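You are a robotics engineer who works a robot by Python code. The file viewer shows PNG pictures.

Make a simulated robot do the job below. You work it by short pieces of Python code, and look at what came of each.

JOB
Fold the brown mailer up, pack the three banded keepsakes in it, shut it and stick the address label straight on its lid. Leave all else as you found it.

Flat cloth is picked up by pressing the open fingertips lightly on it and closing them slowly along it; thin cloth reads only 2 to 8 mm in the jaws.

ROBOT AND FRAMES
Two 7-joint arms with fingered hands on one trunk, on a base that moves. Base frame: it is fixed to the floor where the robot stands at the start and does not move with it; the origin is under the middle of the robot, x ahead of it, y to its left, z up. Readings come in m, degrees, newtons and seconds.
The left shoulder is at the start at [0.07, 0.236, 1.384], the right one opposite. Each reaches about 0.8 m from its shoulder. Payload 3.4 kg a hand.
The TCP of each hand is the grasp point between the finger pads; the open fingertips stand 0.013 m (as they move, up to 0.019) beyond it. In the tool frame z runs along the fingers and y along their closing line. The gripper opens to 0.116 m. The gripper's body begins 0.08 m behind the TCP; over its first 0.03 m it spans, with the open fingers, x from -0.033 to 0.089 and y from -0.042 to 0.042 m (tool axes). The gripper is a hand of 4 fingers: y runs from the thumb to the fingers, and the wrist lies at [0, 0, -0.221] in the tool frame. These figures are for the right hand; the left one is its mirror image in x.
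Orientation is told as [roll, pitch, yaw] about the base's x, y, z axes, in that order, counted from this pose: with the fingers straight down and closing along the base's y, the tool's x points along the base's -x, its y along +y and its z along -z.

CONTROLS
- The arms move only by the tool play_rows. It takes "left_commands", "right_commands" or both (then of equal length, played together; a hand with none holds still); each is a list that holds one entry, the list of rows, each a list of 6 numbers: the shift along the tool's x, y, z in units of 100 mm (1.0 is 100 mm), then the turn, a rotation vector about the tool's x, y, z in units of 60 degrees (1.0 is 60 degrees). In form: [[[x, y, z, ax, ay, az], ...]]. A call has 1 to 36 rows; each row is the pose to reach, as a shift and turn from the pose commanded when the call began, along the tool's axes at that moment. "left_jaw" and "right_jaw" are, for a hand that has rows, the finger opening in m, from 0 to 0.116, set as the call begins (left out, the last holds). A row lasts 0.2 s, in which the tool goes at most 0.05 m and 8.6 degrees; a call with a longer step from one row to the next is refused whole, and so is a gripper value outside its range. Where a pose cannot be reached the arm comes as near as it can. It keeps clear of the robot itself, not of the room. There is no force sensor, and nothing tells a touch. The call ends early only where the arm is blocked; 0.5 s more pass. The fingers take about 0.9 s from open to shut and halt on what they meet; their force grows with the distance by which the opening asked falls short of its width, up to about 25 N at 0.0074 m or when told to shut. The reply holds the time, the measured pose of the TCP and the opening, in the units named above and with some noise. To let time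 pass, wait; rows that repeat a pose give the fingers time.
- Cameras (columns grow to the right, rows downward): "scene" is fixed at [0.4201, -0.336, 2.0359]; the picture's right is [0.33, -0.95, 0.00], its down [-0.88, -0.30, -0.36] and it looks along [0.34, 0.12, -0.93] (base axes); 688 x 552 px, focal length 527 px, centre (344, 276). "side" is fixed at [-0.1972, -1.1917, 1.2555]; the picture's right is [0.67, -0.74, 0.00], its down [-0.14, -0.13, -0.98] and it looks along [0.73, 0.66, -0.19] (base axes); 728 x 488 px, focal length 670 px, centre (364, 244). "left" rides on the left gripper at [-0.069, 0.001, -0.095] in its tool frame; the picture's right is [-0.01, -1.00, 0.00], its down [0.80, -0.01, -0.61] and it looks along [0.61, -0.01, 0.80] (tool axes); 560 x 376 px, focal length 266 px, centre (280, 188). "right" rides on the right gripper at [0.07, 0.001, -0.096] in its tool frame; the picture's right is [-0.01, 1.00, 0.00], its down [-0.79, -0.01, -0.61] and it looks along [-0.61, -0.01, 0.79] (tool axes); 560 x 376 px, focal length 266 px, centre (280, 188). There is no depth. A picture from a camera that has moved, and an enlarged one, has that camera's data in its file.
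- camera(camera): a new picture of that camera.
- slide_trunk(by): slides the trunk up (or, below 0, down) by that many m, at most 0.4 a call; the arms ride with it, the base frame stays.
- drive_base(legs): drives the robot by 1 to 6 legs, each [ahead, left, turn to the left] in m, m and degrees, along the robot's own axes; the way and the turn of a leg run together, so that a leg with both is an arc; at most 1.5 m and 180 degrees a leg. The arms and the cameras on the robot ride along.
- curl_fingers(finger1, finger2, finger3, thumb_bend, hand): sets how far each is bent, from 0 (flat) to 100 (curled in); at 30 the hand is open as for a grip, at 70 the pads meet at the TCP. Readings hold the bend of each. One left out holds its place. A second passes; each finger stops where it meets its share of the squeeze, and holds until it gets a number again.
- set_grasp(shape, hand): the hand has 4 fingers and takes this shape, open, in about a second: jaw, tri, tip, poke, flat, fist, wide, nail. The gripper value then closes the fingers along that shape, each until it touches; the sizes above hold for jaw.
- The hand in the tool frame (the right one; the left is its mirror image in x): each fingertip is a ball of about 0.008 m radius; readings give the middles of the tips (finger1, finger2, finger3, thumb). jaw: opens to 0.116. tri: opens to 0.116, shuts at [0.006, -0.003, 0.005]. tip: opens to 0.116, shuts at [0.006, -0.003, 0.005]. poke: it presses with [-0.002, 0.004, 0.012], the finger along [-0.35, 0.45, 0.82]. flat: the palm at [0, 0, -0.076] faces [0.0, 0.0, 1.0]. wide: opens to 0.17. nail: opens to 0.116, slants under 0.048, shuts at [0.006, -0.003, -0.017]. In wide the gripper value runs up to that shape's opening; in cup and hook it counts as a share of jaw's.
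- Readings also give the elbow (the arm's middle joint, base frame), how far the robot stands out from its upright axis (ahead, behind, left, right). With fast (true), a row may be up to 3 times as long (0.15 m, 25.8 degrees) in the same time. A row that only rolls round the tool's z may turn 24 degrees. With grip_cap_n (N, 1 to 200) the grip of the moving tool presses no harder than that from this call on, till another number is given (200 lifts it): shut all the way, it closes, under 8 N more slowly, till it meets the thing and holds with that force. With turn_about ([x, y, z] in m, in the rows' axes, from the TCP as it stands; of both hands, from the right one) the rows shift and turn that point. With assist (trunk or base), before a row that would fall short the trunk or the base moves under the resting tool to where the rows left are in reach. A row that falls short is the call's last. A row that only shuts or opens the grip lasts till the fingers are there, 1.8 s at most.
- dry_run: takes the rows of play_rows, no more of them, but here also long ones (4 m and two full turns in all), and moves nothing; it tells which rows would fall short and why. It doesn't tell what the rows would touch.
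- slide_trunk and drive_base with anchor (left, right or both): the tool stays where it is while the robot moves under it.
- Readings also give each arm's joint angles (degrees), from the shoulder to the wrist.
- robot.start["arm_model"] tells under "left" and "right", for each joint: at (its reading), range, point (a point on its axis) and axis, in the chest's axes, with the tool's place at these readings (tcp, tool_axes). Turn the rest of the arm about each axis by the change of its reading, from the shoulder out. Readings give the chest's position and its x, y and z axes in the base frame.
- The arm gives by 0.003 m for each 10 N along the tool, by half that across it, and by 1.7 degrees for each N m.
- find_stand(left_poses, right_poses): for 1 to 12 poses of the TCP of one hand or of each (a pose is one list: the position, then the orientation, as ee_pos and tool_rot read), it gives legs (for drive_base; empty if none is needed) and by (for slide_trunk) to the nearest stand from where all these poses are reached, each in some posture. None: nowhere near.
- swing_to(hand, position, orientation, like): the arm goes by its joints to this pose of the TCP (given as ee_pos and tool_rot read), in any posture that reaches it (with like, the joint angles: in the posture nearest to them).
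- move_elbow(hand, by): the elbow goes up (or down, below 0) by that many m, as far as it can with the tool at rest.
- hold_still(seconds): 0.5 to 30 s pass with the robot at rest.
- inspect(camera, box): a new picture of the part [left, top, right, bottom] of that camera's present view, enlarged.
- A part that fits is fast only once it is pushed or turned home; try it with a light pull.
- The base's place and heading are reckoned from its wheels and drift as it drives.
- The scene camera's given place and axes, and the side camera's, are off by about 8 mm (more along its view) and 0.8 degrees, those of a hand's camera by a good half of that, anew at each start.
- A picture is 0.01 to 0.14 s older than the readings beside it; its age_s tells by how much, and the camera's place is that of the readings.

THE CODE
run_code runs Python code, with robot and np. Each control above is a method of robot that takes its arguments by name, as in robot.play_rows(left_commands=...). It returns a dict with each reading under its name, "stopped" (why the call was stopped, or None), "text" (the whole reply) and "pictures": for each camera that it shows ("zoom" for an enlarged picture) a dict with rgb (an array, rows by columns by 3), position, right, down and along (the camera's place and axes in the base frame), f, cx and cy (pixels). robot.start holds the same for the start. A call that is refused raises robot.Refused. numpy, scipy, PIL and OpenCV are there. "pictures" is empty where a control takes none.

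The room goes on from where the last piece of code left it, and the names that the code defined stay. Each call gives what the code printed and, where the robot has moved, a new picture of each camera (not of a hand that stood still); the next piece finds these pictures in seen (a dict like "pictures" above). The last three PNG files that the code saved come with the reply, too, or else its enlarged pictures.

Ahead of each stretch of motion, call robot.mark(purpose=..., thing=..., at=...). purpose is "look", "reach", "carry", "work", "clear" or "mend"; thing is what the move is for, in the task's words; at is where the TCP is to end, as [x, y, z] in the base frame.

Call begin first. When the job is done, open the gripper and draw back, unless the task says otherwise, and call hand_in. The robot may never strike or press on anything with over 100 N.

Request:
begin()

```text
The code runs in /workdir/runs/start0.
t: 0.0
left_ee_pos: [0.5215, 0.2283, 1.1182]
left_tool_rot: [0.1, 0.1, 0.0]
left_opening: 0.1157
left_shape: jaw
left_bend: [30.0, 30.0, 30.0, 30.0]
left_fingertips: [[-0.019, 0.0664, 0.0049], [0.0195, 0.0654, 0.0049], [0.0185, -0.0655, 0.0059], [-0.0188, -0.066, 0.0051]]
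left_joint angles: [65.5, 43.5, -64.0, 89.6, -107.8, 98.0, -49.1]
left_elbow: [0.2701, 0.4065, 1.3034]
right_ee_pos: [0.4221, -0.5312, 1.1222]
right_tool_rot: [0.1, 0.1, 0.1]
right_opening: 0.1159
right_shape: jaw
right_bend: [30.0, 30.0, 30.0, 30.0]
right_fingertips: [[0.019, 0.0662, 0.0048], [-0.0188, 0.0665, 0.0049], [-0.0188, -0.0666, 0.0048], [0.019, -0.0658, 0.005]]
right_joint angles: [51.5, 85.3, -55.5, 87.2, -92.7, 85.9, 91.1]
right_elbow: [0.118, -0.5076, 1.3668]
trunk travel left (down, up): [-0.891, 0.049]
robot x, y, heading: [-0.0, -0.0015, 0.1]
stands out: [0.617, 0.263, 0.479, 0.606]
chest position: [0.0037, -0.0012, 1.3845]
chest axes: [[1.0, 0.0, -0.0026], [0.0, 1.0, 0.0009], [0.0026, -0.0009, 1.0]]
at 0 s; pictures: scene, right, left, side
```

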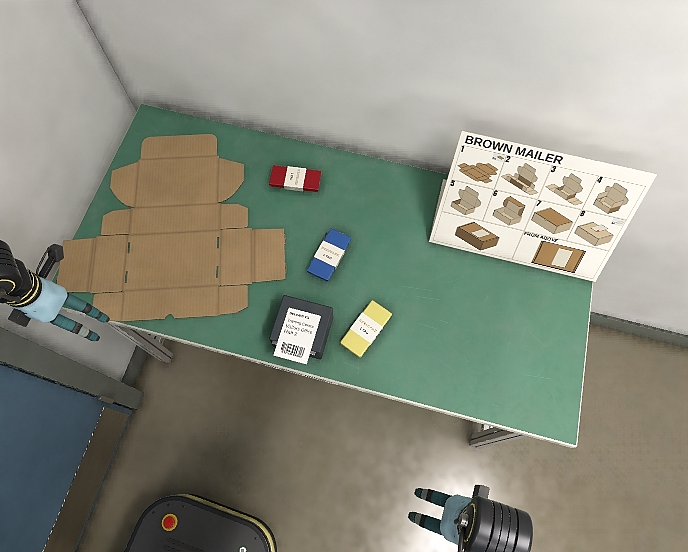

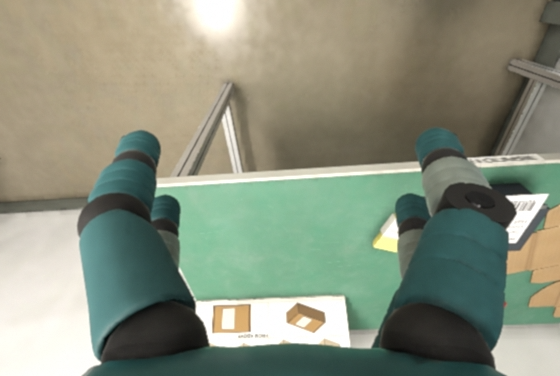

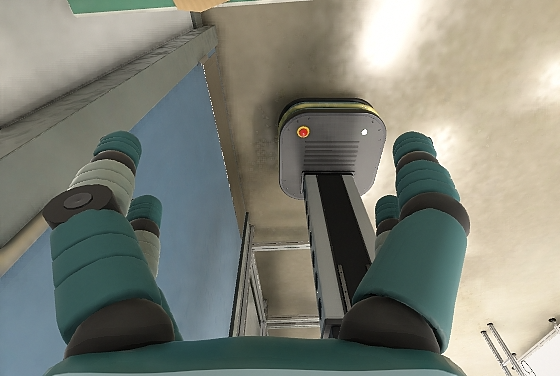

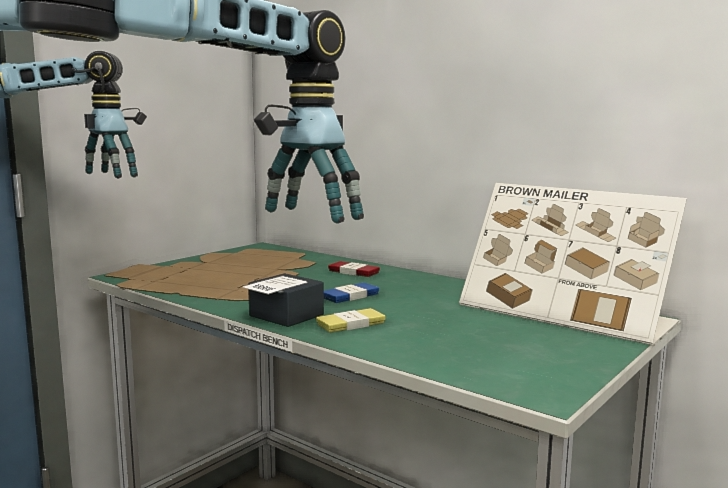

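```python
from PIL import Image
import json
print({k:v for k,v in robot.start.items() if k not in('pictures','text')})
def save(p,n):
    Image.fromarray(np.asarray(p['rgb']).astype('uint8')).save(n)
r=robot.inspect(camera='scene',box=[425,125,665,290]); p=r['pictures']['zoom']; print(p['rgb'].shape,{k:v for k,v in p.items() if k!='rgb'}); save(p,'a.png')
r=robot.inspect(camera='side',box=[455,175,695,345]); save(r['pictures']['zoom'],'b.png')
r=robot.inspect(camera='scene',box=[45,120,305,330]); save(r['pictures']['zoom'],'c.png')
```

```text
{'stopped': None, 't': 0.0, 'left_ee_pos': [0.5215, 0.2283, 1.1182], 'left_tool_rot': [0.1, 0.1, 0.0], 'left_opening': 0.1157, 'left_shape': 'jaw', 'left_bend': [30.0, 30.0, 30.0, 30.0], 'left_fingertips': [[-0.019, 0.0664, 0.0049], [0.0195, 0.0654, 0.0049], [0.0185, -0.0655, 0.0059], [-0.0188, -0.066, 0.0051]], 'left_joint angles': [65.5, 43.5, -64.0, 89.6, -107.8, 98.0, -49.1], 'left_elbow': [0.2701, 0.4065, 1.3034], 'right_ee_pos': [0.4221, -0.5312, 1.1222], 'right_tool_rot': [0.1, 0.1, 0.1], 'right_opening': 0.1159, 'right_shape': 'jaw', 'right_bend': [30.0, 30.0, 30.0, 30.0], 'right_fingertips': [[0.019, 0.0662, 0.0048], [-0.0188, 0.0665, 0.0049], [-0.0188, -0.0666, 0.0048], [0.019, -0.0658, 0.005]], 'right_joint angles': [51.5, 85.3, -55.5, 87.2, -92.7, 85.9, 91.1], 'right_elbow': [0.118, -0.5076, 1.3668], 'trunk travel left (down, up)': [-0.891, 0.049], 'robot x, y, heading': [-0.0, -0.0015, 0.1], 'stands out': [0.617, 0.263, 0.479, 0.606], 'chest position': [0.0037, -0.0012, 1.3845], 'chest axes': [[1.0, 0.0, -0.0026], [0.0, 1.0, 0.0009], [0.0026, -0.0009, 1.0]], 'arm_model': {'left': {'at': [65.51, 43.46, -64.01, 89.62, -107.82, 98.01, -49.14], 'range': [[-66.0, 170.0], [-23.0, 147.0], [-147.0, 147.0], [2.0, 144.0], [-164.0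, 164.0], [-115.0, 115.0], [-172.0, 172.0]], 'point': [[0.0665, 0.1705, 0.0001], [0.0665, 0.2374, 0.0], [0.1207, 0.2938, -0.0246], [0.2687, 0.4067, -0.0778], [0.3602, 0.3636, -0.0725], [0.5146, 0.23, -0.043], [0.5148, 0.2299, -0.098]], 'axis': [[0.0, -1.0, 0.0009], [0.4122, 0.0008, 0.9111], [-0.6613, -0.6876, 0.2998], [-0.0959, -0.3189, -0.9429], [-0.7483, 0.6477, -0.143], [0.6542, 0.7563, 0.0021], [-0.0042, 0.0008, 1.0]], 'slides': [False, False, False, False, False, False, False], 'tcp': [0.5155, 0.2298, -0.2644], 'tool_axes': [[-1.0, 0.0, -0.0042], [0.0, 1.0, -0.0008], [0.0042, -0.0008, -1.0]]}, 'right': {'at': [51.54, 85.28, -55.52, 87.21, -92.74, 85.9, 91.11], 'range': [[-66.0, 170.0], [-23.0, 147.0], [-147.0, 147.0], [2.0, 144.0], [-164.0, 164.0], [-115.0, 115.0], [-172.0, 172.0]], 'point': [[0.0665, -0.1679, 0.0004], [0.0665, -0.2348, 0.0005], [0.0718, -0.3166, -0.0036], [0.1127, -0.5055, -0.0151], [0.21, -0.5322, -0.023], [0.4159, -0.5283, -0.037], [0.4161, -0.5283, -0.092]], 'axis': [[0.0, -1.0, 0.0009], [-0.62, -0.0007, -0.7846], [0.0646, -0.9966, -0.0502], [0.0684, -0.0457, 0.9966], [0.9975, 0.0192, -0.0675], [-0.0193, 0.9998, -0.0009], [0.0039, -0.0008, -1.0]], 'slides': [False, False, False, False, False, False, False], 'tcp': [0.4168, -0.5285, -0.2584], 'tool_axes': [[-1.0, 0.0001, -0.0039], [0.0001, 1.0, -0.0008], [0.0039, -0.0008, -1.0]]}}}
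(552, 688, 3) {'position': array([ 0.4201, -0.336 ,  2.0359]), 'right': array([ 0.3251, -0.9457,  0.    ]), 'down': array([-0.8821, -0.3032, -0.3606]), 'along': array([ 0.341 ,  0.1172, -0.9327]), 'f': 1510.6, 'cx': -232.2, 'cy': 472.4, 'age_s': 0.024}
at 0 s; pictures: a.png, b.png, c.png
```

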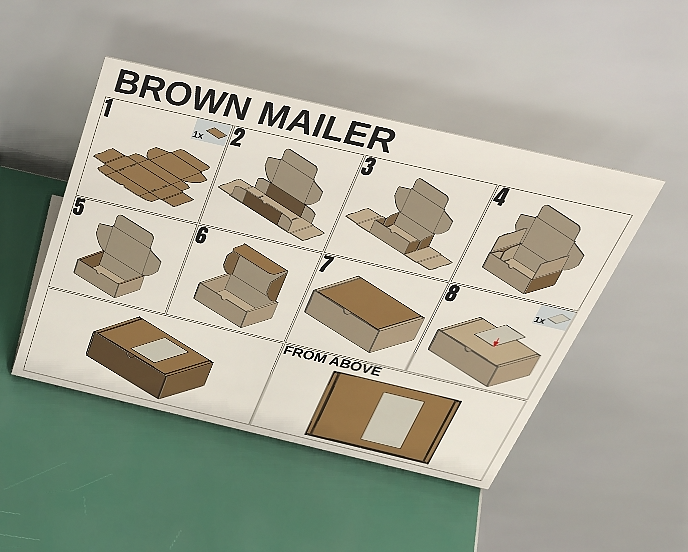

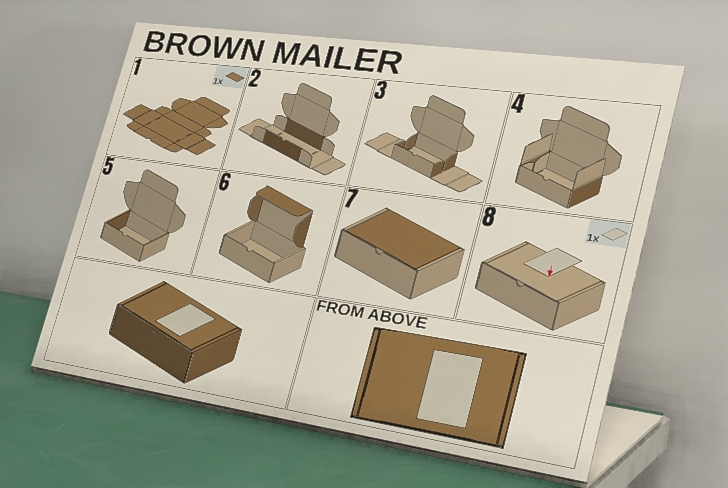

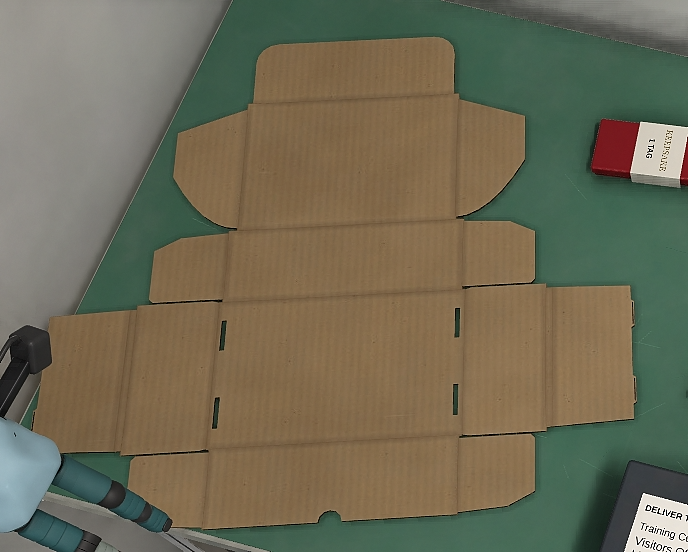

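```python
Z={}
def zoom(cam,box,n):
    r=robot.inspect(camera=cam,box=box); p=r['pictures']['zoom']; save(p,n); Z[n]=p; return p
zoom('side',[485,192,605,272],'a.png')
zoom('side',[570,200,690,280],'b.png')
zoom('side',[85,225,395,345],'c.png')
```

```text
at 0 s; pictures: a.png, b.png, c.png
```

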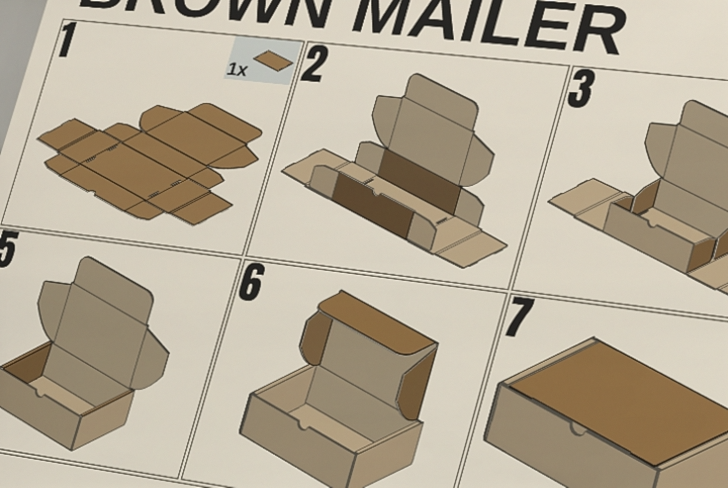

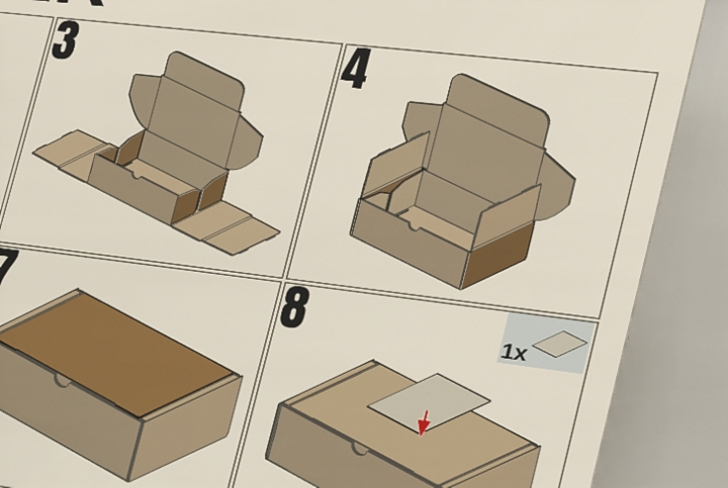

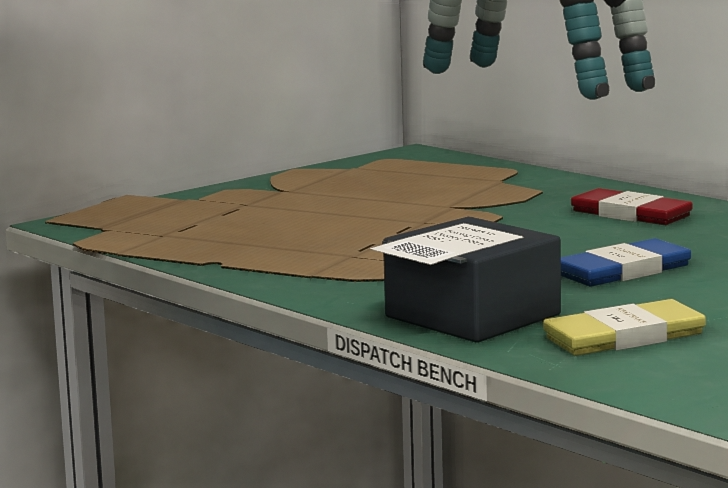

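```python
zoom('scene',[255,275,400,385],'d.png')
zoom('scene',[250,150,400,290],'e.png')
zoom('side',[230,255,395,345],'f.png')
```

```text
at 0 s; pictures: d.png, e.png, f.png
```

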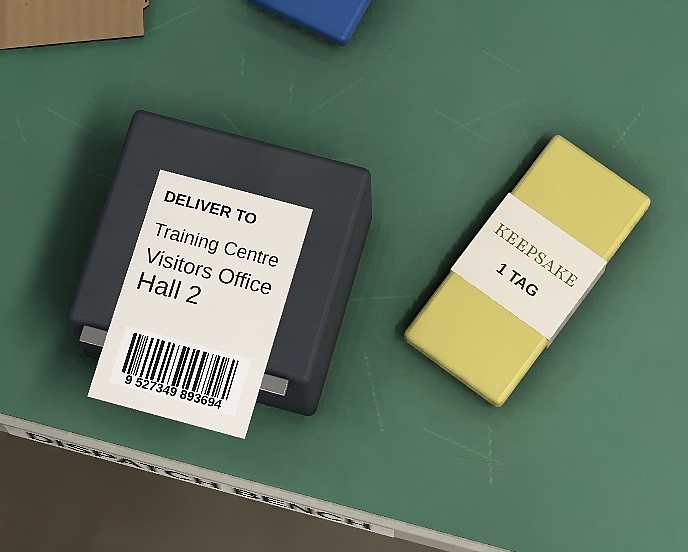

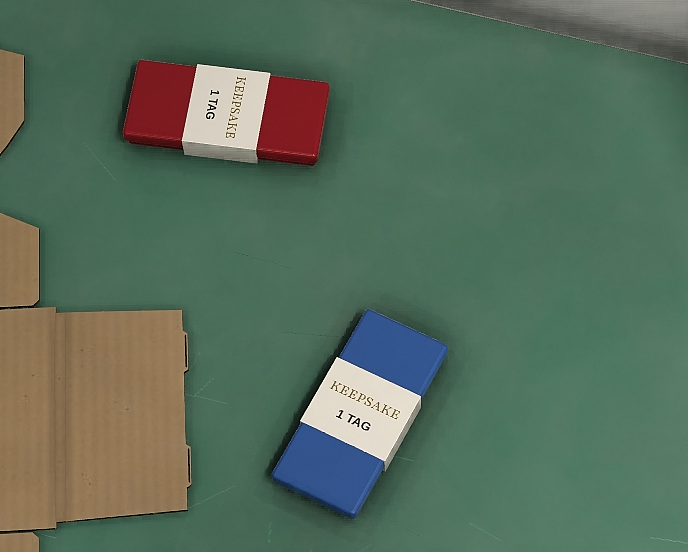

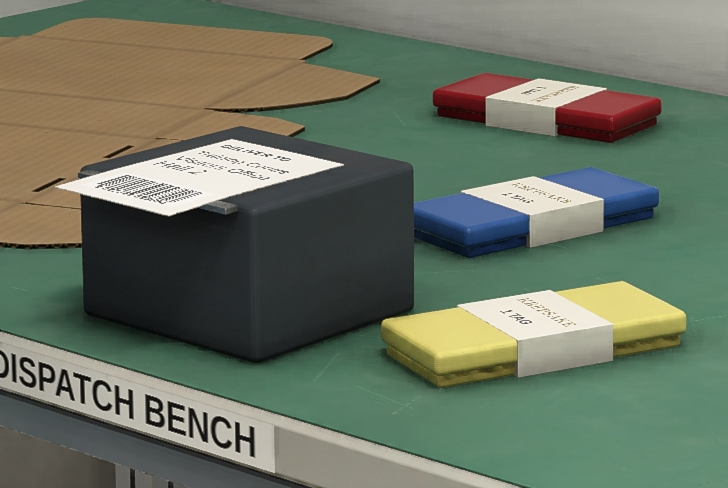

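```python
import cv2
from scipy.spatial.transform import Rotation as Rot
np.set_printoptions(precision=4,suppress=True,linewidth=160)
def ray(p,u,v):
    d=np.array(p['along'])+np.array(p['right'])*(u-p['cx'])/p['f']+np.array(p['down'])*(v-p['cy'])/p['f']
    return np.array(p['position'],float),d/np.linalg.norm(d)
def onz(p,u,v,z):
    o,d=ray(p,u,v); return o+d*(z-o[2])/d[2]
def tri(*a):
    A=np.zeros((3,3));b=np.zeros(3);rs=[]
    for p,u,v in a:
        o,d=ray(p,u,v);M=np.eye(3)-np.outer(d,d);A+=M;b+=M@o;rs.append((o,M))
    x=np.linalg.solve(A,b); return x,[round(float(np.linalg.norm(M@(x-o))),4) for o,M in rs]
def proj(p,X):
    d=np.array(X,float)-p['position']; z=d@p['along']; return np.array([p['cx']+p['f']*(d@p['right'])/z,p['cy']+p['f']*(d@p['down'])/z])
d,e,f=Z['d.png'],Z['e.png'],Z['f.png']
S0=robot.start['pictures']
print('label near-left',tri((d,88,397),(f,56,187)))
print('label near-right',tri((d,246,439),(f,168,216)))
print('label far-right',tri((d,312,210),(f,344,164)))
print('label far-left',tri((d,160,170),(f,236,140)))
print('table near right',tri((S0['scene'],578,443),(S0['side'],568,422)))
print('table far left',tri((S0['scene'],141,103),(S0['side'],262,242)))
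print('yellow far right top',tri((d,650,201),(f,686,313)))
print('yellow near right top',tri((d,499,404),(f,437,358)))
zoom('scene',[50,120,190,232],'a.png');zoom('scene',[160,120,300,232],'b.png');zoom('scene',[50,218,190,330],'c.png')
```

```text
label near-left (array([ 0.6134, -0.112 ,  0.9022]), [0.0054, 0.0054])
label near-right (array([ 0.6185, -0.187 ,  0.9011]), [0.0049, 0.0049])
label far-right (array([ 0.7314, -0.1794,  0.9018]), [0.0061, 0.0061])
label far-left (array([ 0.7273, -0.1048,  0.902 ]), [0.007, 0.007])
table near right (array([ 0.6618, -0.8035,  0.8153]), [0.0029, 0.0029])
table far left (array([1.1732, 0.5186, 0.832 ]), [0.0074, 0.0074])
yellow far right top (array([ 0.8071, -0.3292,  0.8412]), [0.0066, 0.0066])
yellow near right top (array([ 0.6849, -0.2893,  0.8407]), [0.0055, 0.0055])
at 0 s; pictures: a.png, b.png, c.png
```

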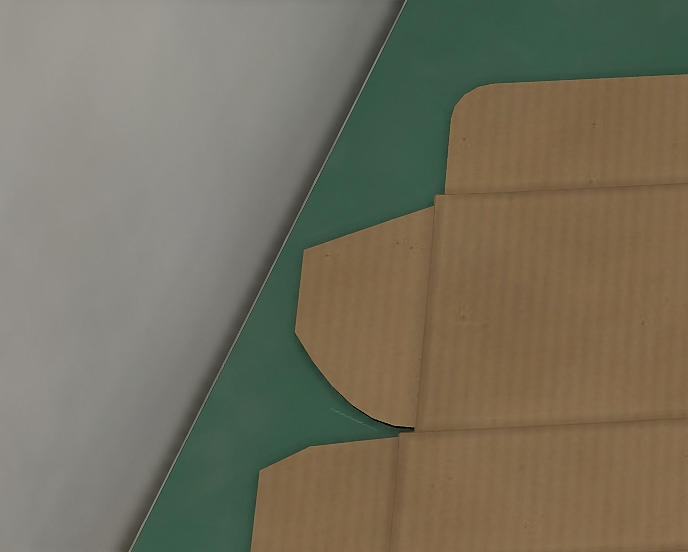

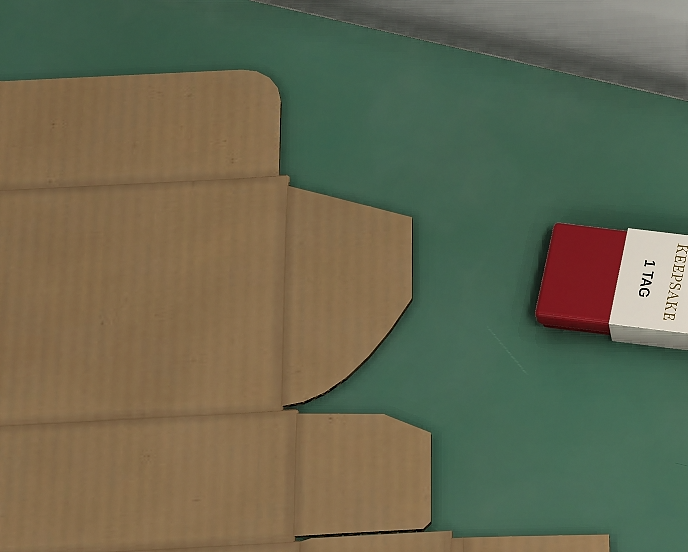

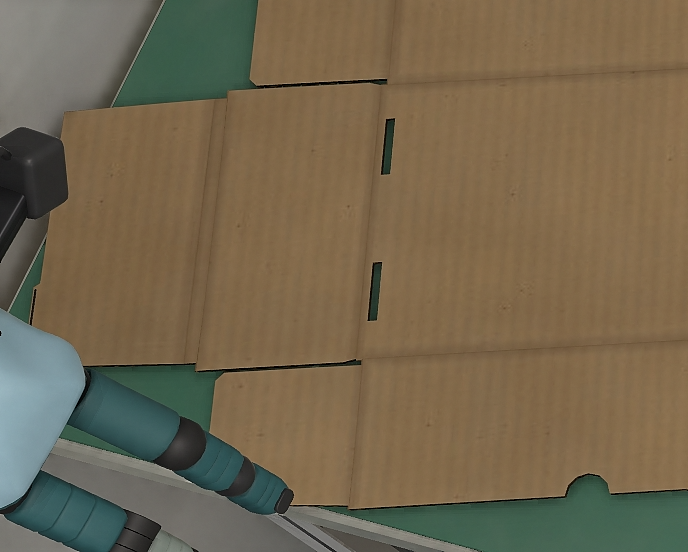

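```python
zoom('scene',[160,218,300,330],'g.png');zoom('side',[85,235,215,320],'h.png');zoom('side',[195,235,325,320],'i.png')
```

```text
at 0 s; pictures: g.png, h.png, i.png
```

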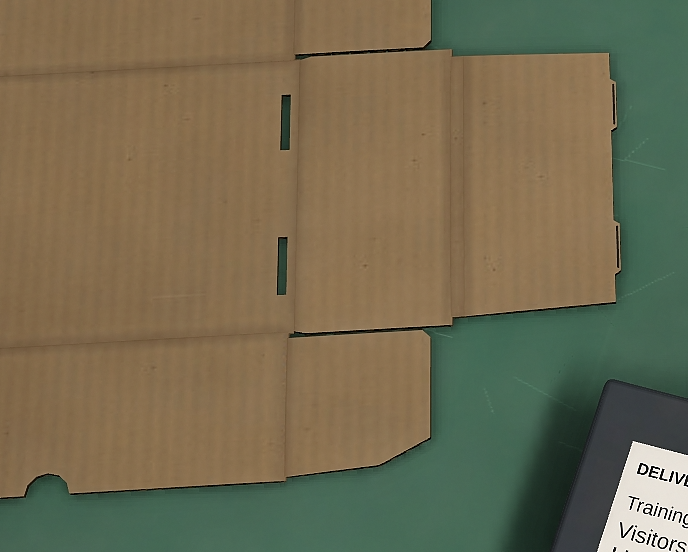

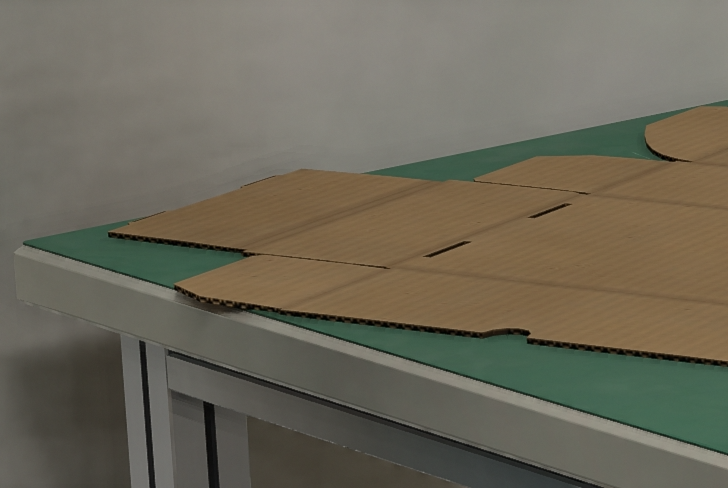

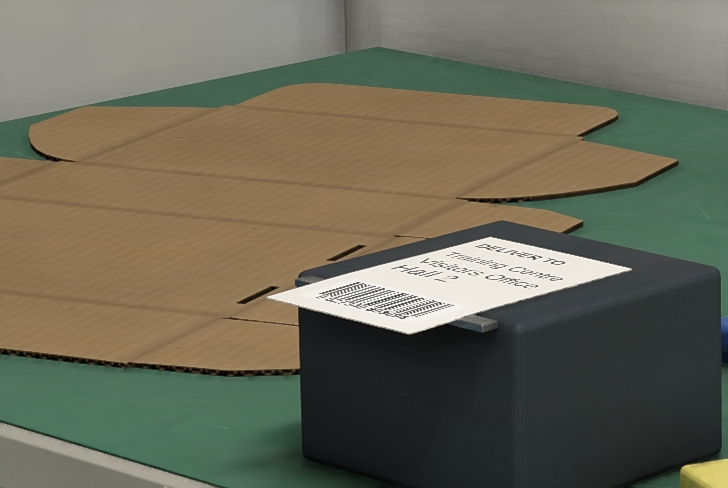

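```python
R0=np.diag([-1.,1,-1])
def Rtool(rpy): return Rot.from_euler('xyz',rpy,degrees=True).as_matrix()@R0
def rpy_of(R): return Rot.from_matrix(R@R0.T).as_euler('xyz',degrees=True)
def tips(r,h):
    R=Rtool(r[h+'_tool_rot']); return np.array(r[h+'_ee_pos'])+np.array(r[h+'_fingertips'])@R.T
from PIL import ImageDraw
def annot(p,pts,n,rad=None):
    im=Image.fromarray(np.asarray(p['rgb']).astype('uint8')); dr=ImageDraw.Draw(im)
    for i,X in enumerate(pts):
        u,v=proj(p,X); rr=3 if rad is None else rad*p['f']/((np.array(X)-p['position'])@p['along'])
        dr.ellipse([u-rr,v-rr,u+rr,v+rr],outline=(255,0,0)); dr.text((u+rr,v),str(i),fill=(255,255,0))
    return im
for n,cam,box,h in [('t1.png','scene',[20,270,135,362],'left'),('t2.png','scene',[385,460,500,552],'right'),('t3.png','side',[250,150,380,237],'right'),('t4.png','side',[55,115,177,197],'left')]:
    r=robot.inspect(camera=cam,box=box); p=r['pictures']['zoom']; Z[n]=p
    T=tips(robot.start,h); print(n,[proj(p,X).round(1).tolist() for X in T])
    Z[n+'im']=annot(p,T,n,0.008)
W=Image.new('RGB',(1376,552)); W.paste(Z['t1.pngim'],(0,0)); W.paste(Z['t2.pngim'],(688,0)); W.save('a.png')
W=Image.new('RGB',(1456,488)); W.paste(Z['t3.pngim'],(0,0)); W.paste(Z['t4.pngim'],(728,0)); W.save('b.png')
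```

```text
t1.png [[137.1, 150.6], [74.3, 264.3], [459.7, 398.2], [519.5, 285.3]]
t2.png [[194.1, 354.8], [231.7, 208.3], [717.0, 384.6], [682.0, 535.0]]
t3.png [[105.7, 342.3], [218.3, 326.9], [596.3, 381.7], [480.9, 401.1]]
t4.png [[281.5, 350.3], [185.8, 357.2], [359.0, 383.4], [455.8, 374.0]]
at 0 s; pictures: a.png, b.png
```

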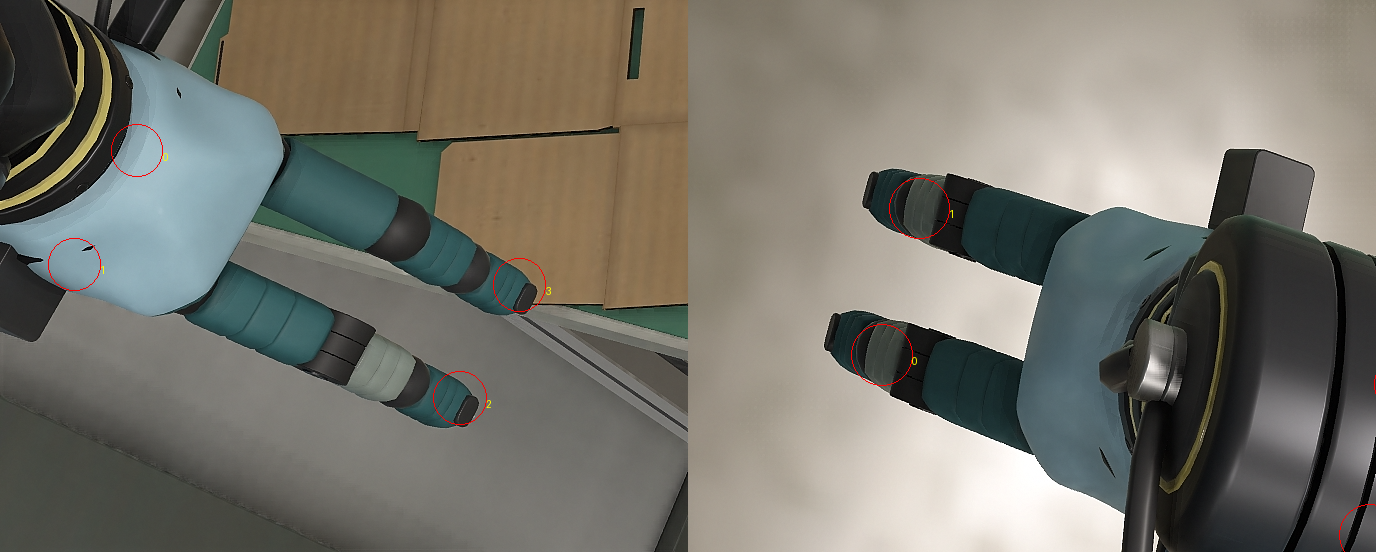

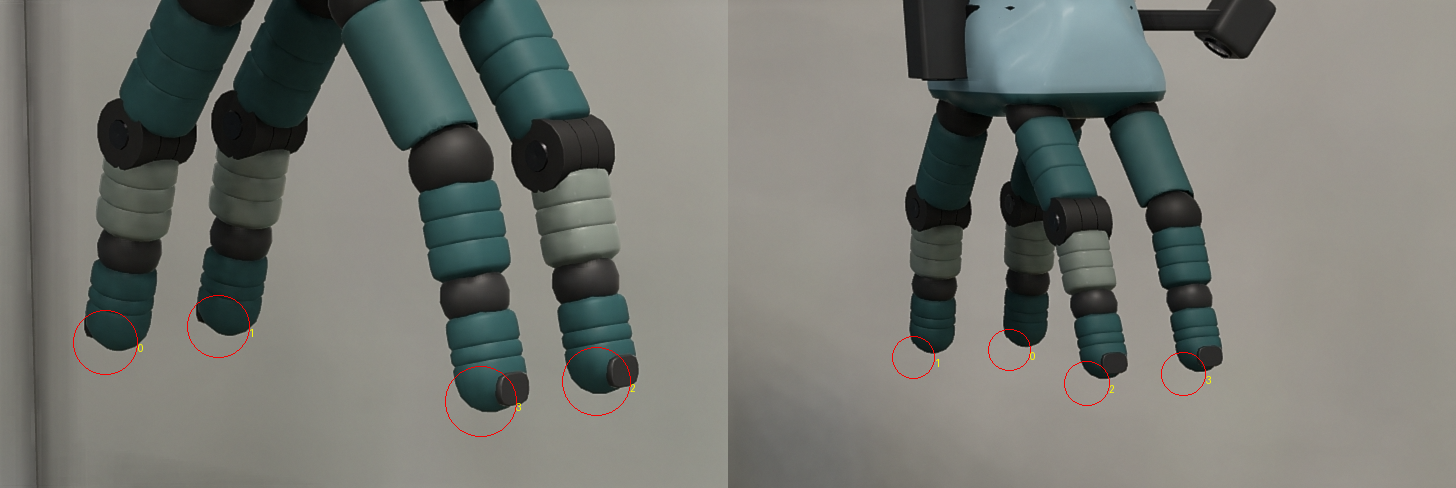

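```python
from scipy.optimize import least_squares
a,b,c,g,h,i_=[Z[k+'.png'] for k in 'abcghi']
TL,TR=tips(robot.start,'left'),tips(robot.start,'right')
known=[('scene',Z['t1.png'],TL[2],(449,401)),('scene',Z['t1.png'],TL[3],(508,288)),('scene',Z['t2.png'],TR[0],(172,341)),('scene',Z['t2.png'],TR[1],(209,199)),
('side',Z['t3.png'],TR[0],(118,318)),('side',Z['t3.png'],TR[1],(231,304)),('side',Z['t3.png'],TR[3],(489,377)),('side',Z['t3.png'],TR[2],(601,360)),
('side',Z['t4.png'],TL[1],(204,332)),('side',Z['t4.png'],TL[0],(297,326)),('side',Z['t4.png'],TL[2],(372,357)),('side',Z['t4.png'],TL[3],(468,350))]
common=[((c,388,146.5),(h,550,210),'B'),((c,375,291.5),(h,447,248),'B'),((g,285.5,122),(i_,346,253),'B'),((g,282,265.5),(i_,258,295),'B'),
((c,65,112),(h,299,169),'B'),((c,610,492),(h,527,339),'B'),((b,412,217),(i_,678,159),'B'),((b,412,298),(i_,637,183),'B'),((b,431,433),(i_,583,221),'B'),((b,289,176),(i_,583,138),'B'),((a,436,195),(i_,225,105),'B'),((a,304,250),(i_,76,107),'B'),
((d,88,397),(i_,267,296),'L'),((d,246,439),(i_,411,334),'L'),((d,312,210),(i_,632,268),'L'),((d,160,170),(i_,490,237),'L')]
# extra: table corners and card corners
tc1=zoom('scene',[540,400,620,464],'x1.png'); tc2=zoom('side',[520,390,620,457],'x2.png'); tc3=zoom('scene',[560,150,680,300],'x3.png'); tc4=zoom('side',[620,180,720,360],'x4.png')
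W=Image.new('RGB',(1456,1104))
for k,(p_,xy) in enumerate(zip([tc1,tc2,tc3,tc4],[(0,0),(728,0),(0,552),(728,552)])): W.paste(Image.fromarray(p_['rgb']),xy); print(p_['rgb'].shape)
W.save('a.png')
```

```text
(552, 688, 3)
(488, 728, 3)
(552, 688, 3)
(488, 728, 3)
at 0 s; pictures: x3.png, x4.png, a.png
```

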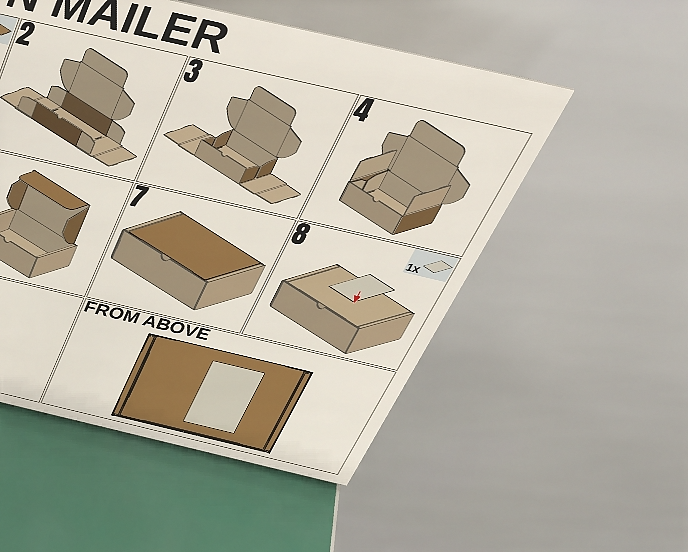

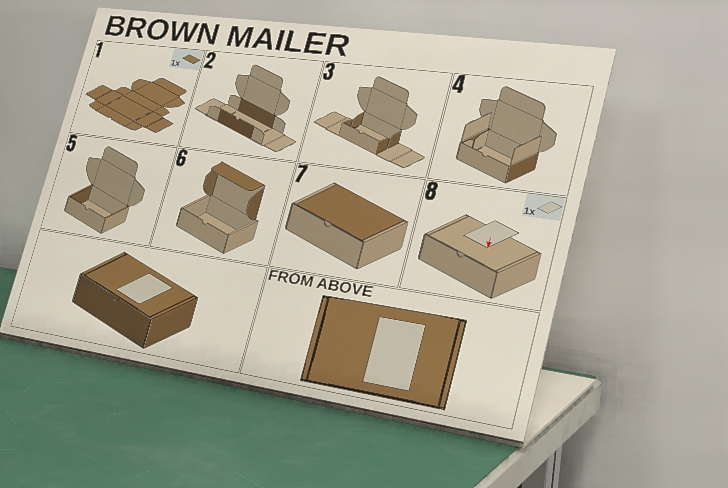

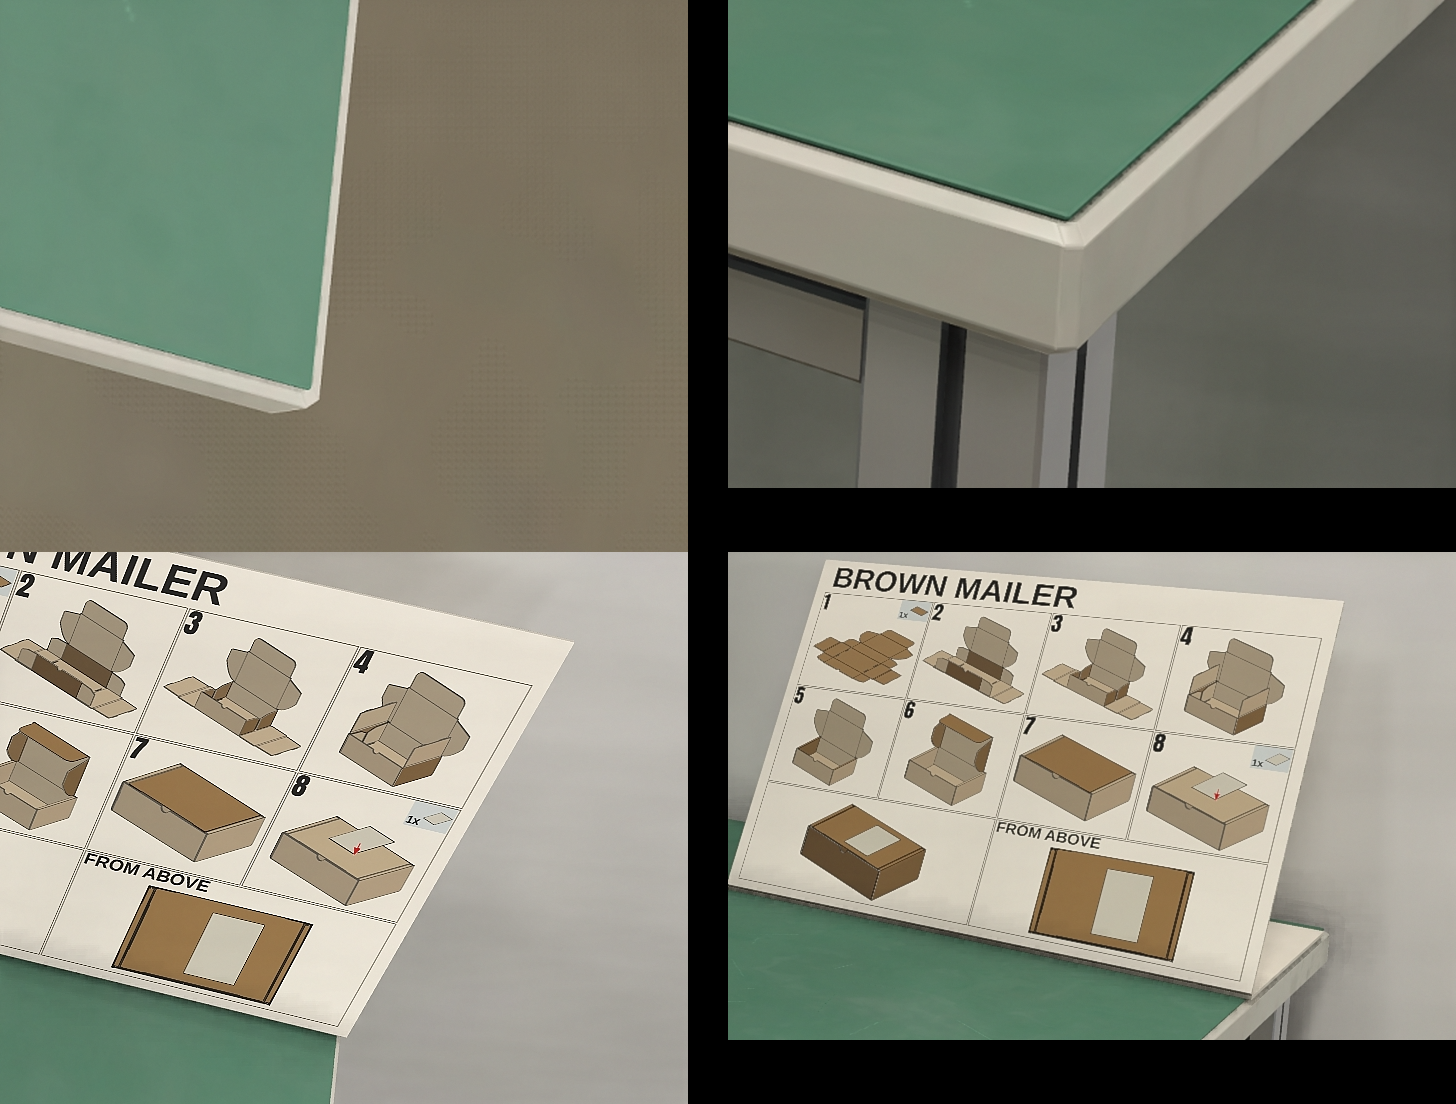

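```python
common+=[((tc1,311,389),(tc2,341,216),'T'),((S0['scene'],141.5,103.5),(i_,377,48),'T'),((tc3,573,91),(tc4,615,49),None),((tc3,346,484),(tc4,523,441),None),((tc3,531,133),(tc4,593,86),None)]
def corr(p,x):
    q=dict(p); R=Rot.from_rotvec(x[3:6]).as_matrix()
    q['position']=np.array(p['position'])+x[:3]
    for k in('right','down','along'): q[k]=R@np.array(p[k])
    return q
def fitcams(known,common):
    n=len(common)
    X0=np.array([tri(s1,s2)[0] for s1,s2,_ in common])
    def res(x):
        cs={'scene':x[:6],'side':x[6:12]}; zB,zL=x[12:14]; X=x[14:].reshape(-1,3); r=[]
        for k in cs: r+=list(cs[k][:3]/0.008)+list(cs[k][3:]/np.radians(0.6))
        for cam,p,P,uv in known:
            q=corr(p,cs[cam]); dist=np.linalg.norm(P-q['position']); r+=list((proj(q,P)-uv)/p['f']*dist/0.0012)
        for (s1,s2,t),P in zip(common,X):
            for cam,(p,u,v) in(('scene',s1),('side',s2)):
                q=corr(p,cs[cam]); dist=np.linalg.norm(P-q['position']); r+=list((proj(q,P)-(u,v))/p['f']*dist/0.0008)
            if t=='B': r.append((P[2]-zB)/0.0005)
            if t=='T': r.append((P[2]-zB+0.003)/0.001)
            if t=='L': r.append((P[2]-zL)/0.0005)
        return np.array(r)
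    s=least_squares(res,np.r_[np.zeros(12),0.825,0.9,X0.ravel()],loss='soft_l1')
    J=s.jac; cov=np.linalg.inv(J.T@J)
    return s,np.sqrt(np.diag(cov))
s,sd=fitcams(known,common)
print(s.x[:14],sd[:17],s.cost); print(s.x[14:].reshape(-1,3)); print(s.fun.round(1))
CAL={'scene':s.x[:6].copy(),'side':s.x[6:12].copy()}; ZB=s.x[12]
def look(cam,box=None):
    p=robot.camera(camera=cam)['pictures'][cam] if box is None else robot.inspect(camera=cam,box=box)['pictures']['zoom']
    return corr(p,CAL[cam]) if cam in CAL else p
def topview(p,z,x0,x1,y0,y1,res=0.001,grid=0.05):
    xs=np.arange(x1,x0,-res); ys=np.arange(y1,y0,-res)
    X,Y=np.meshgrid(xs,ys,indexing='ij'); D=np.stack([X,Y,np.full_like(X,z)],-1)-p['position']
    zz=D@p['along']; u=p['cx']+p['f']*(D@p['right'])/zz; v=p['cy']+p['f']*(D@p['down'])/zz
    im=Image.fromarray(cv2.remap(np.asarray(p['rgb']).astype('uint8'),(u-0.5).astype('float32'),(v-0.5).astype('float32'),cv2.INTER_CUBIC)); dr=ImageDraw.Draw(im)
    if grid:
        for x in np.arange(np.ceil(x0/grid)*grid,x1,grid):
            dr.text((0,(x1-x)/res),'%.2f'%x,fill=(255,255,0))
            for y in np.arange(np.ceil(y0/grid)*grid,y1,grid):
                uu,vv=(y1-y)/res,(x1-x)/res; dr.line([uu-2,vv,uu+2,vv],fill=(255,255,0)); dr.line([uu,vv-2,uu,vv+2],fill=(255,255,0))
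        for y in np.arange(np.ceil(y0/grid)*grid,y1,grid): dr.text(((y1-y)/res,0),'%.2f'%y,fill=(255,255,0))
    return im
p=look('scene',[30,80,410,385]); topview(p,ZB,0.5,1.25,-0.45,0.65).save('a.png')
```

```text
[-0.0112 -0.0012  0.0062 -0.0047 -0.012  -0.0036 -0.0071 -0.0051 -0.002  -0.0061 -0.003   0.0019  0.8209  0.8942] [0.0056 0.003  0.002  0.0028 0.0059 0.0014 0.0033 0.0021 0.0015 0.001  0.0021 0.0016 0.0014 0.0011 0.0025 0.0026 0.0015] 11.636466702105125
[[ 0.7688  0.3506  0.8211]
 [ 0.6943  0.3195  0.8211]
 [ 0.8548  0.1429  0.821 ]
 [ 0.7804  0.1119  0.821 ]
 [ 0.7317  0.5179  0.821 ]
 [ 0.6364  0.1617  0.8208]
 [ 1.0944  0.1725  0.821 ]
 [ 1.0465  0.1522  0.8208]
 [ 0.9724  0.1103  0.8209]
 [ 1.0968  0.2475  0.8208]
 [ 1.0146  0.448   0.821 ]
 [ 0.9578  0.5006  0.8209]
 [ 0.6152 -0.113   0.8943]
 [ 0.6203 -0.1894  0.8941]
 [ 0.7347 -0.181   0.8944]
 [ 0.7298 -0.1049  0.8943]
 [ 0.6579 -0.8093  0.8174]
 [ 1.1885  0.5297  0.8174]
 [ 1.2079 -0.7772  1.0852]
 [ 1.0604 -0.7867  0.8236]
 [ 1.1926 -0.7692  1.0586]]
[-1.4 -0.2  0.8 -0.5 -1.1 -0.3 -0.9 -0.6 -0.2 -0.6 -0.3  0.2 -0.7  0.2 -0.5  0.4 -0.2  0.7 -0.2 -0.1 -0.   0.2 -0.3  0.2  0.2  0.3  0.7  0.1 -0.4 -0.3  0.2
 -0.3  1.1  0.3  1.1 -0.2  0.4 -0.5 -0.7  0.6  0.3  0.2 -0.4 -0.4  0.8  0.4  0.  -0.1 -0.   0.2  0.1  0.2 -0.2 -0.2  0.2  0.1 -0.2  0.1  0.2  0.1  0.1  0.2
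  0.  -0.2 -0.5 -0.2  0.  -0.2 -0.1  0.6  0.2  0.4 -0.  -0.4 -0.6 -0.3  0.1 -0.1 -0.1  0.1  0.   0.1  0.1 -0.1 -0.4 -0.2  0.5 -0.4 -0.8  0.2  0.1 -1.   0.6
  3.  -0.1 -0.   0.2 -0.1 -0.2  0.   0.   0.1  0.1  0.  -0.7 -0.3  0.1 -0.2 -0.2  0.5  0.2  0.1 -0.1 -0.2  0.2  0.1  0.1  0.1 -0.  -0.3 -0.5 -0.4  0.4  0.7
 -0.6 -0.5 -0.2  0.   0.2 -0.1 -0.   0.   0.  -0.  -0.2  0.1  0.2 -0.1]
at 0 s; pictures: a.png
```

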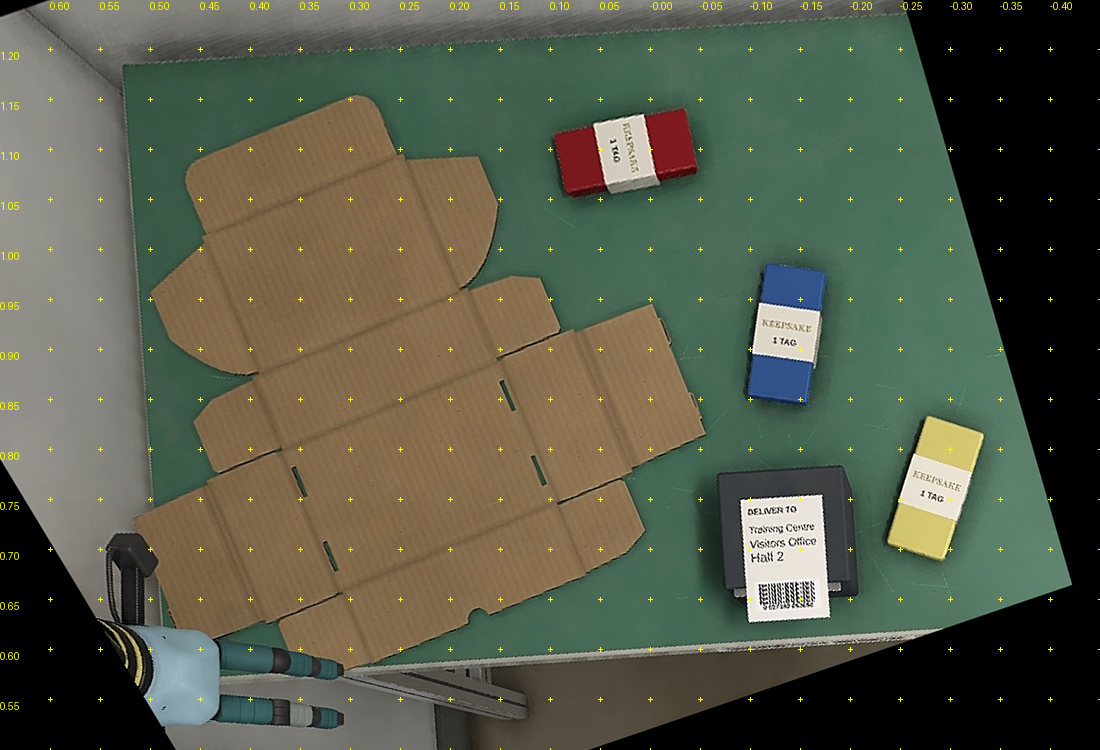

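```python
class Frame:
    def __init__(s,o,yaw):
        s.o=np.array(o,float); s.yaw=yaw; s.R=Rot.from_euler('z',yaw,degrees=True).as_matrix()
    def w(s,P): return s.o+np.array(P,float)@s.R.T
    def l(s,P): return (np.array(P,float)-s.o)@s.R
ZT=0.818
B=Frame([0.7746,0.2312,ZT],22.55)
def topB(p,z,x0,x1,y0,y1,res=0.0005,grid=0.02,F=None):
    F=F or B
    xs=np.arange(x1,x0,-res); ys=np.arange(y1,y0,-res)
    X,Y=np.meshgrid(xs,ys,indexing='ij'); D=F.w(np.stack([X,Y,np.full_like(X,z)],-1))-p['position']
    zz=D@p['along']; u=p['cx']+p['f']*(D@p['right'])/zz; v=p['cy']+p['f']*(D@p['down'])/zz
    im=Image.fromarray(cv2.remap(np.asarray(p['rgb']).astype('uint8'),(u-0.5).astype('float32'),(v-0.5).astype('float32'),cv2.INTER_CUBIC)); dr=ImageDraw.Draw(im)
    if grid:
        for x in np.arange(np.ceil(x0/grid)*grid,x1,grid):
            dr.text((0,(x1-x)/res-5),'%.0f'%(x*1000),fill=(255,255,0))
            for y in np.arange(np.ceil(y0/grid)*grid,y1,grid):
                uu,vv=(y1-y)/res,(x1-x)/res; dr.line([uu-2,vv,uu+2,vv],fill=(255,255,0)); dr.line([uu,vv-2,uu,vv+2],fill=(255,255,0))
        for y in np.arange(np.ceil(y0/grid)*grid,y1,grid): dr.text(((y1-y)/res-8,0),'%.0f'%(y*1000),fill=(255,255,0))
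    return im
C=lambda p:corr(p,CAL['scene'])
def pb(p,u,v,z=0.003): return (B.l(onz(p,u,v,ZT+z))*1000).round(1)
for nm,p_,pts in [('g',g,[(295,58),(295,333),(288,336),(286,481),(430,438),(380,465),(423,331),(451,50),(452,325),(464,57),(465,316),(609,53),(615,302),(616,82),(617,128),(620,222),(621,272),(281,95),(291,95),(290,150),(281,150),(278,237),(287,237),(286,294),(277,295),(0,76),(0,348),(70,493),(48,474),(25,496)]),
 ('b',b,[(289,176),(279,177),(281,100),(250,70),(412,217),(412,298),(283,406),(298,410),(384,414),(431,433),(431,522),(295,537),(0,192),(0,426),(0,82),(288,186)]),
 ('a',a,[(436,195),(445,194),(451,120),(490,85),(304,250),(295,332),(415,429),(399,433),(308,447),(260,471)]),
 ('c',c,[(387,80),(382,84),(357,360),(361,364),(349,509),(228,91),(197,371),(215,99),(186,363),(65,112),(224,373),(256,85)])]:
    print(nm,[(uv,pb(C(p_),*uv)[:2].tolist()) for uv in pts])
p=look('scene',[40,115,305,330]); topB(p,0.003,-0.19,0.39,-0.32,0.32).save('a.png')
```

```text
g [((295, 58), [77.0, -116.5]), ((295, 333), [-77.7, -119.6]), ((288, 336), [-79.1, -116.2]), ((286, 481), [-155.4, -116.8]), ((430, 438), [-137.6, -187.3]), ((380, 465), [-150.1, -162.8]), ((423, 331), [-80.7, -183.8]), ((451, 50), [76.7, -198.0]), ((452, 325), [-78.4, -198.3]), ((464, 57), [72.1, -204.8]), ((465, 316), [-73.9, -204.8]), ((609, 53), [69.8, -280.8]), ((615, 302), [-71.1, -280.5]), ((616, 82), [52.6, -284.1]), ((617, 128), [26.0, -283.9]), ((620, 222), [-27.2, -284.1]), ((621, 272), [-54.9, -283.9]), ((281, 95), [55.9, -109.6]), ((291, 95), [55.5, -114.8]), ((290, 150), [23.9, -115.0]), ((281, 150), [24.2, -110.3]), ((278, 237), [-24.6, -109.9]), ((287, 237), [-24.9, -114.5]), ((286, 294), [-56.3, -114.7]), ((277, 295), [-56.5, -110.1]), ((0, 76), [76.0, 36.9]), ((0, 348), [-76.5, 27.5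]), ((70, 493), [-154.9, -11.4]), ((48, 474), [-144.4, -0.1]), ((25, 496), [-155.1, 10.5])]
b [((289, 176), [303.8, -108.5]), ((279, 177), [303.5, -103.0]), ((281, 100), [355.0, -102.9]), ((250, 70), [376.5, -84.9]), ((412, 217), [272.8, -176.9]), ((412, 298), [220.7, -177.1]), ((283, 406), [157.6, -108.4]), ((298, 410), [154.6, -116.5]), ((384, 414), [149.4, -162.4]), ((431, 433), [136.2, -187.5]), ((431, 522), [83.0, -187.6]), ((295, 537), [78.5, -116.4]), ((0, 192), [302.9, 51.0]), ((0, 426), [154.6, 41.8]), ((0, 82), [376.8, 55.6]), ((288, 186), [297.3, -108.1])]
a [((436, 195), [304.4, 108.5]), ((445, 194), [304.8, 103.6]), ((451, 120), [354.0, 104.0]), ((490, 85), [376.4, 83.9]), ((304, 250), [272.9, 177.9]), ((295, 332), [220.9, 177.7]), ((415, 429), [156.9, 108.3]), ((399, 433), [155.0, 116.6]), ((308, 447), [149.4, 164.0]), ((260, 471), [136.5, 187.9])]
c [((387, 80), [78.6, 116.6]), ((382, 84), [76.5, 119.0]), ((357, 360), [-77.1, 118.4]), ((361, 364), [-79.4, 116.2]), ((349, 509), [-155.0, 115.4]), ((228, 91), [77.3, 198.4]), ((197, 371), [-78.0, 197.3]), ((215, 99), [73.1, 204.6]), ((186, 363), [-73.4, 203.2]), ((65, 112), [70.4, 281.2]), ((224, 373), [-79.9, 183.7]), ((256, 85), [79.9, 184.3])]
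at 0 s; pictures: a.png
```

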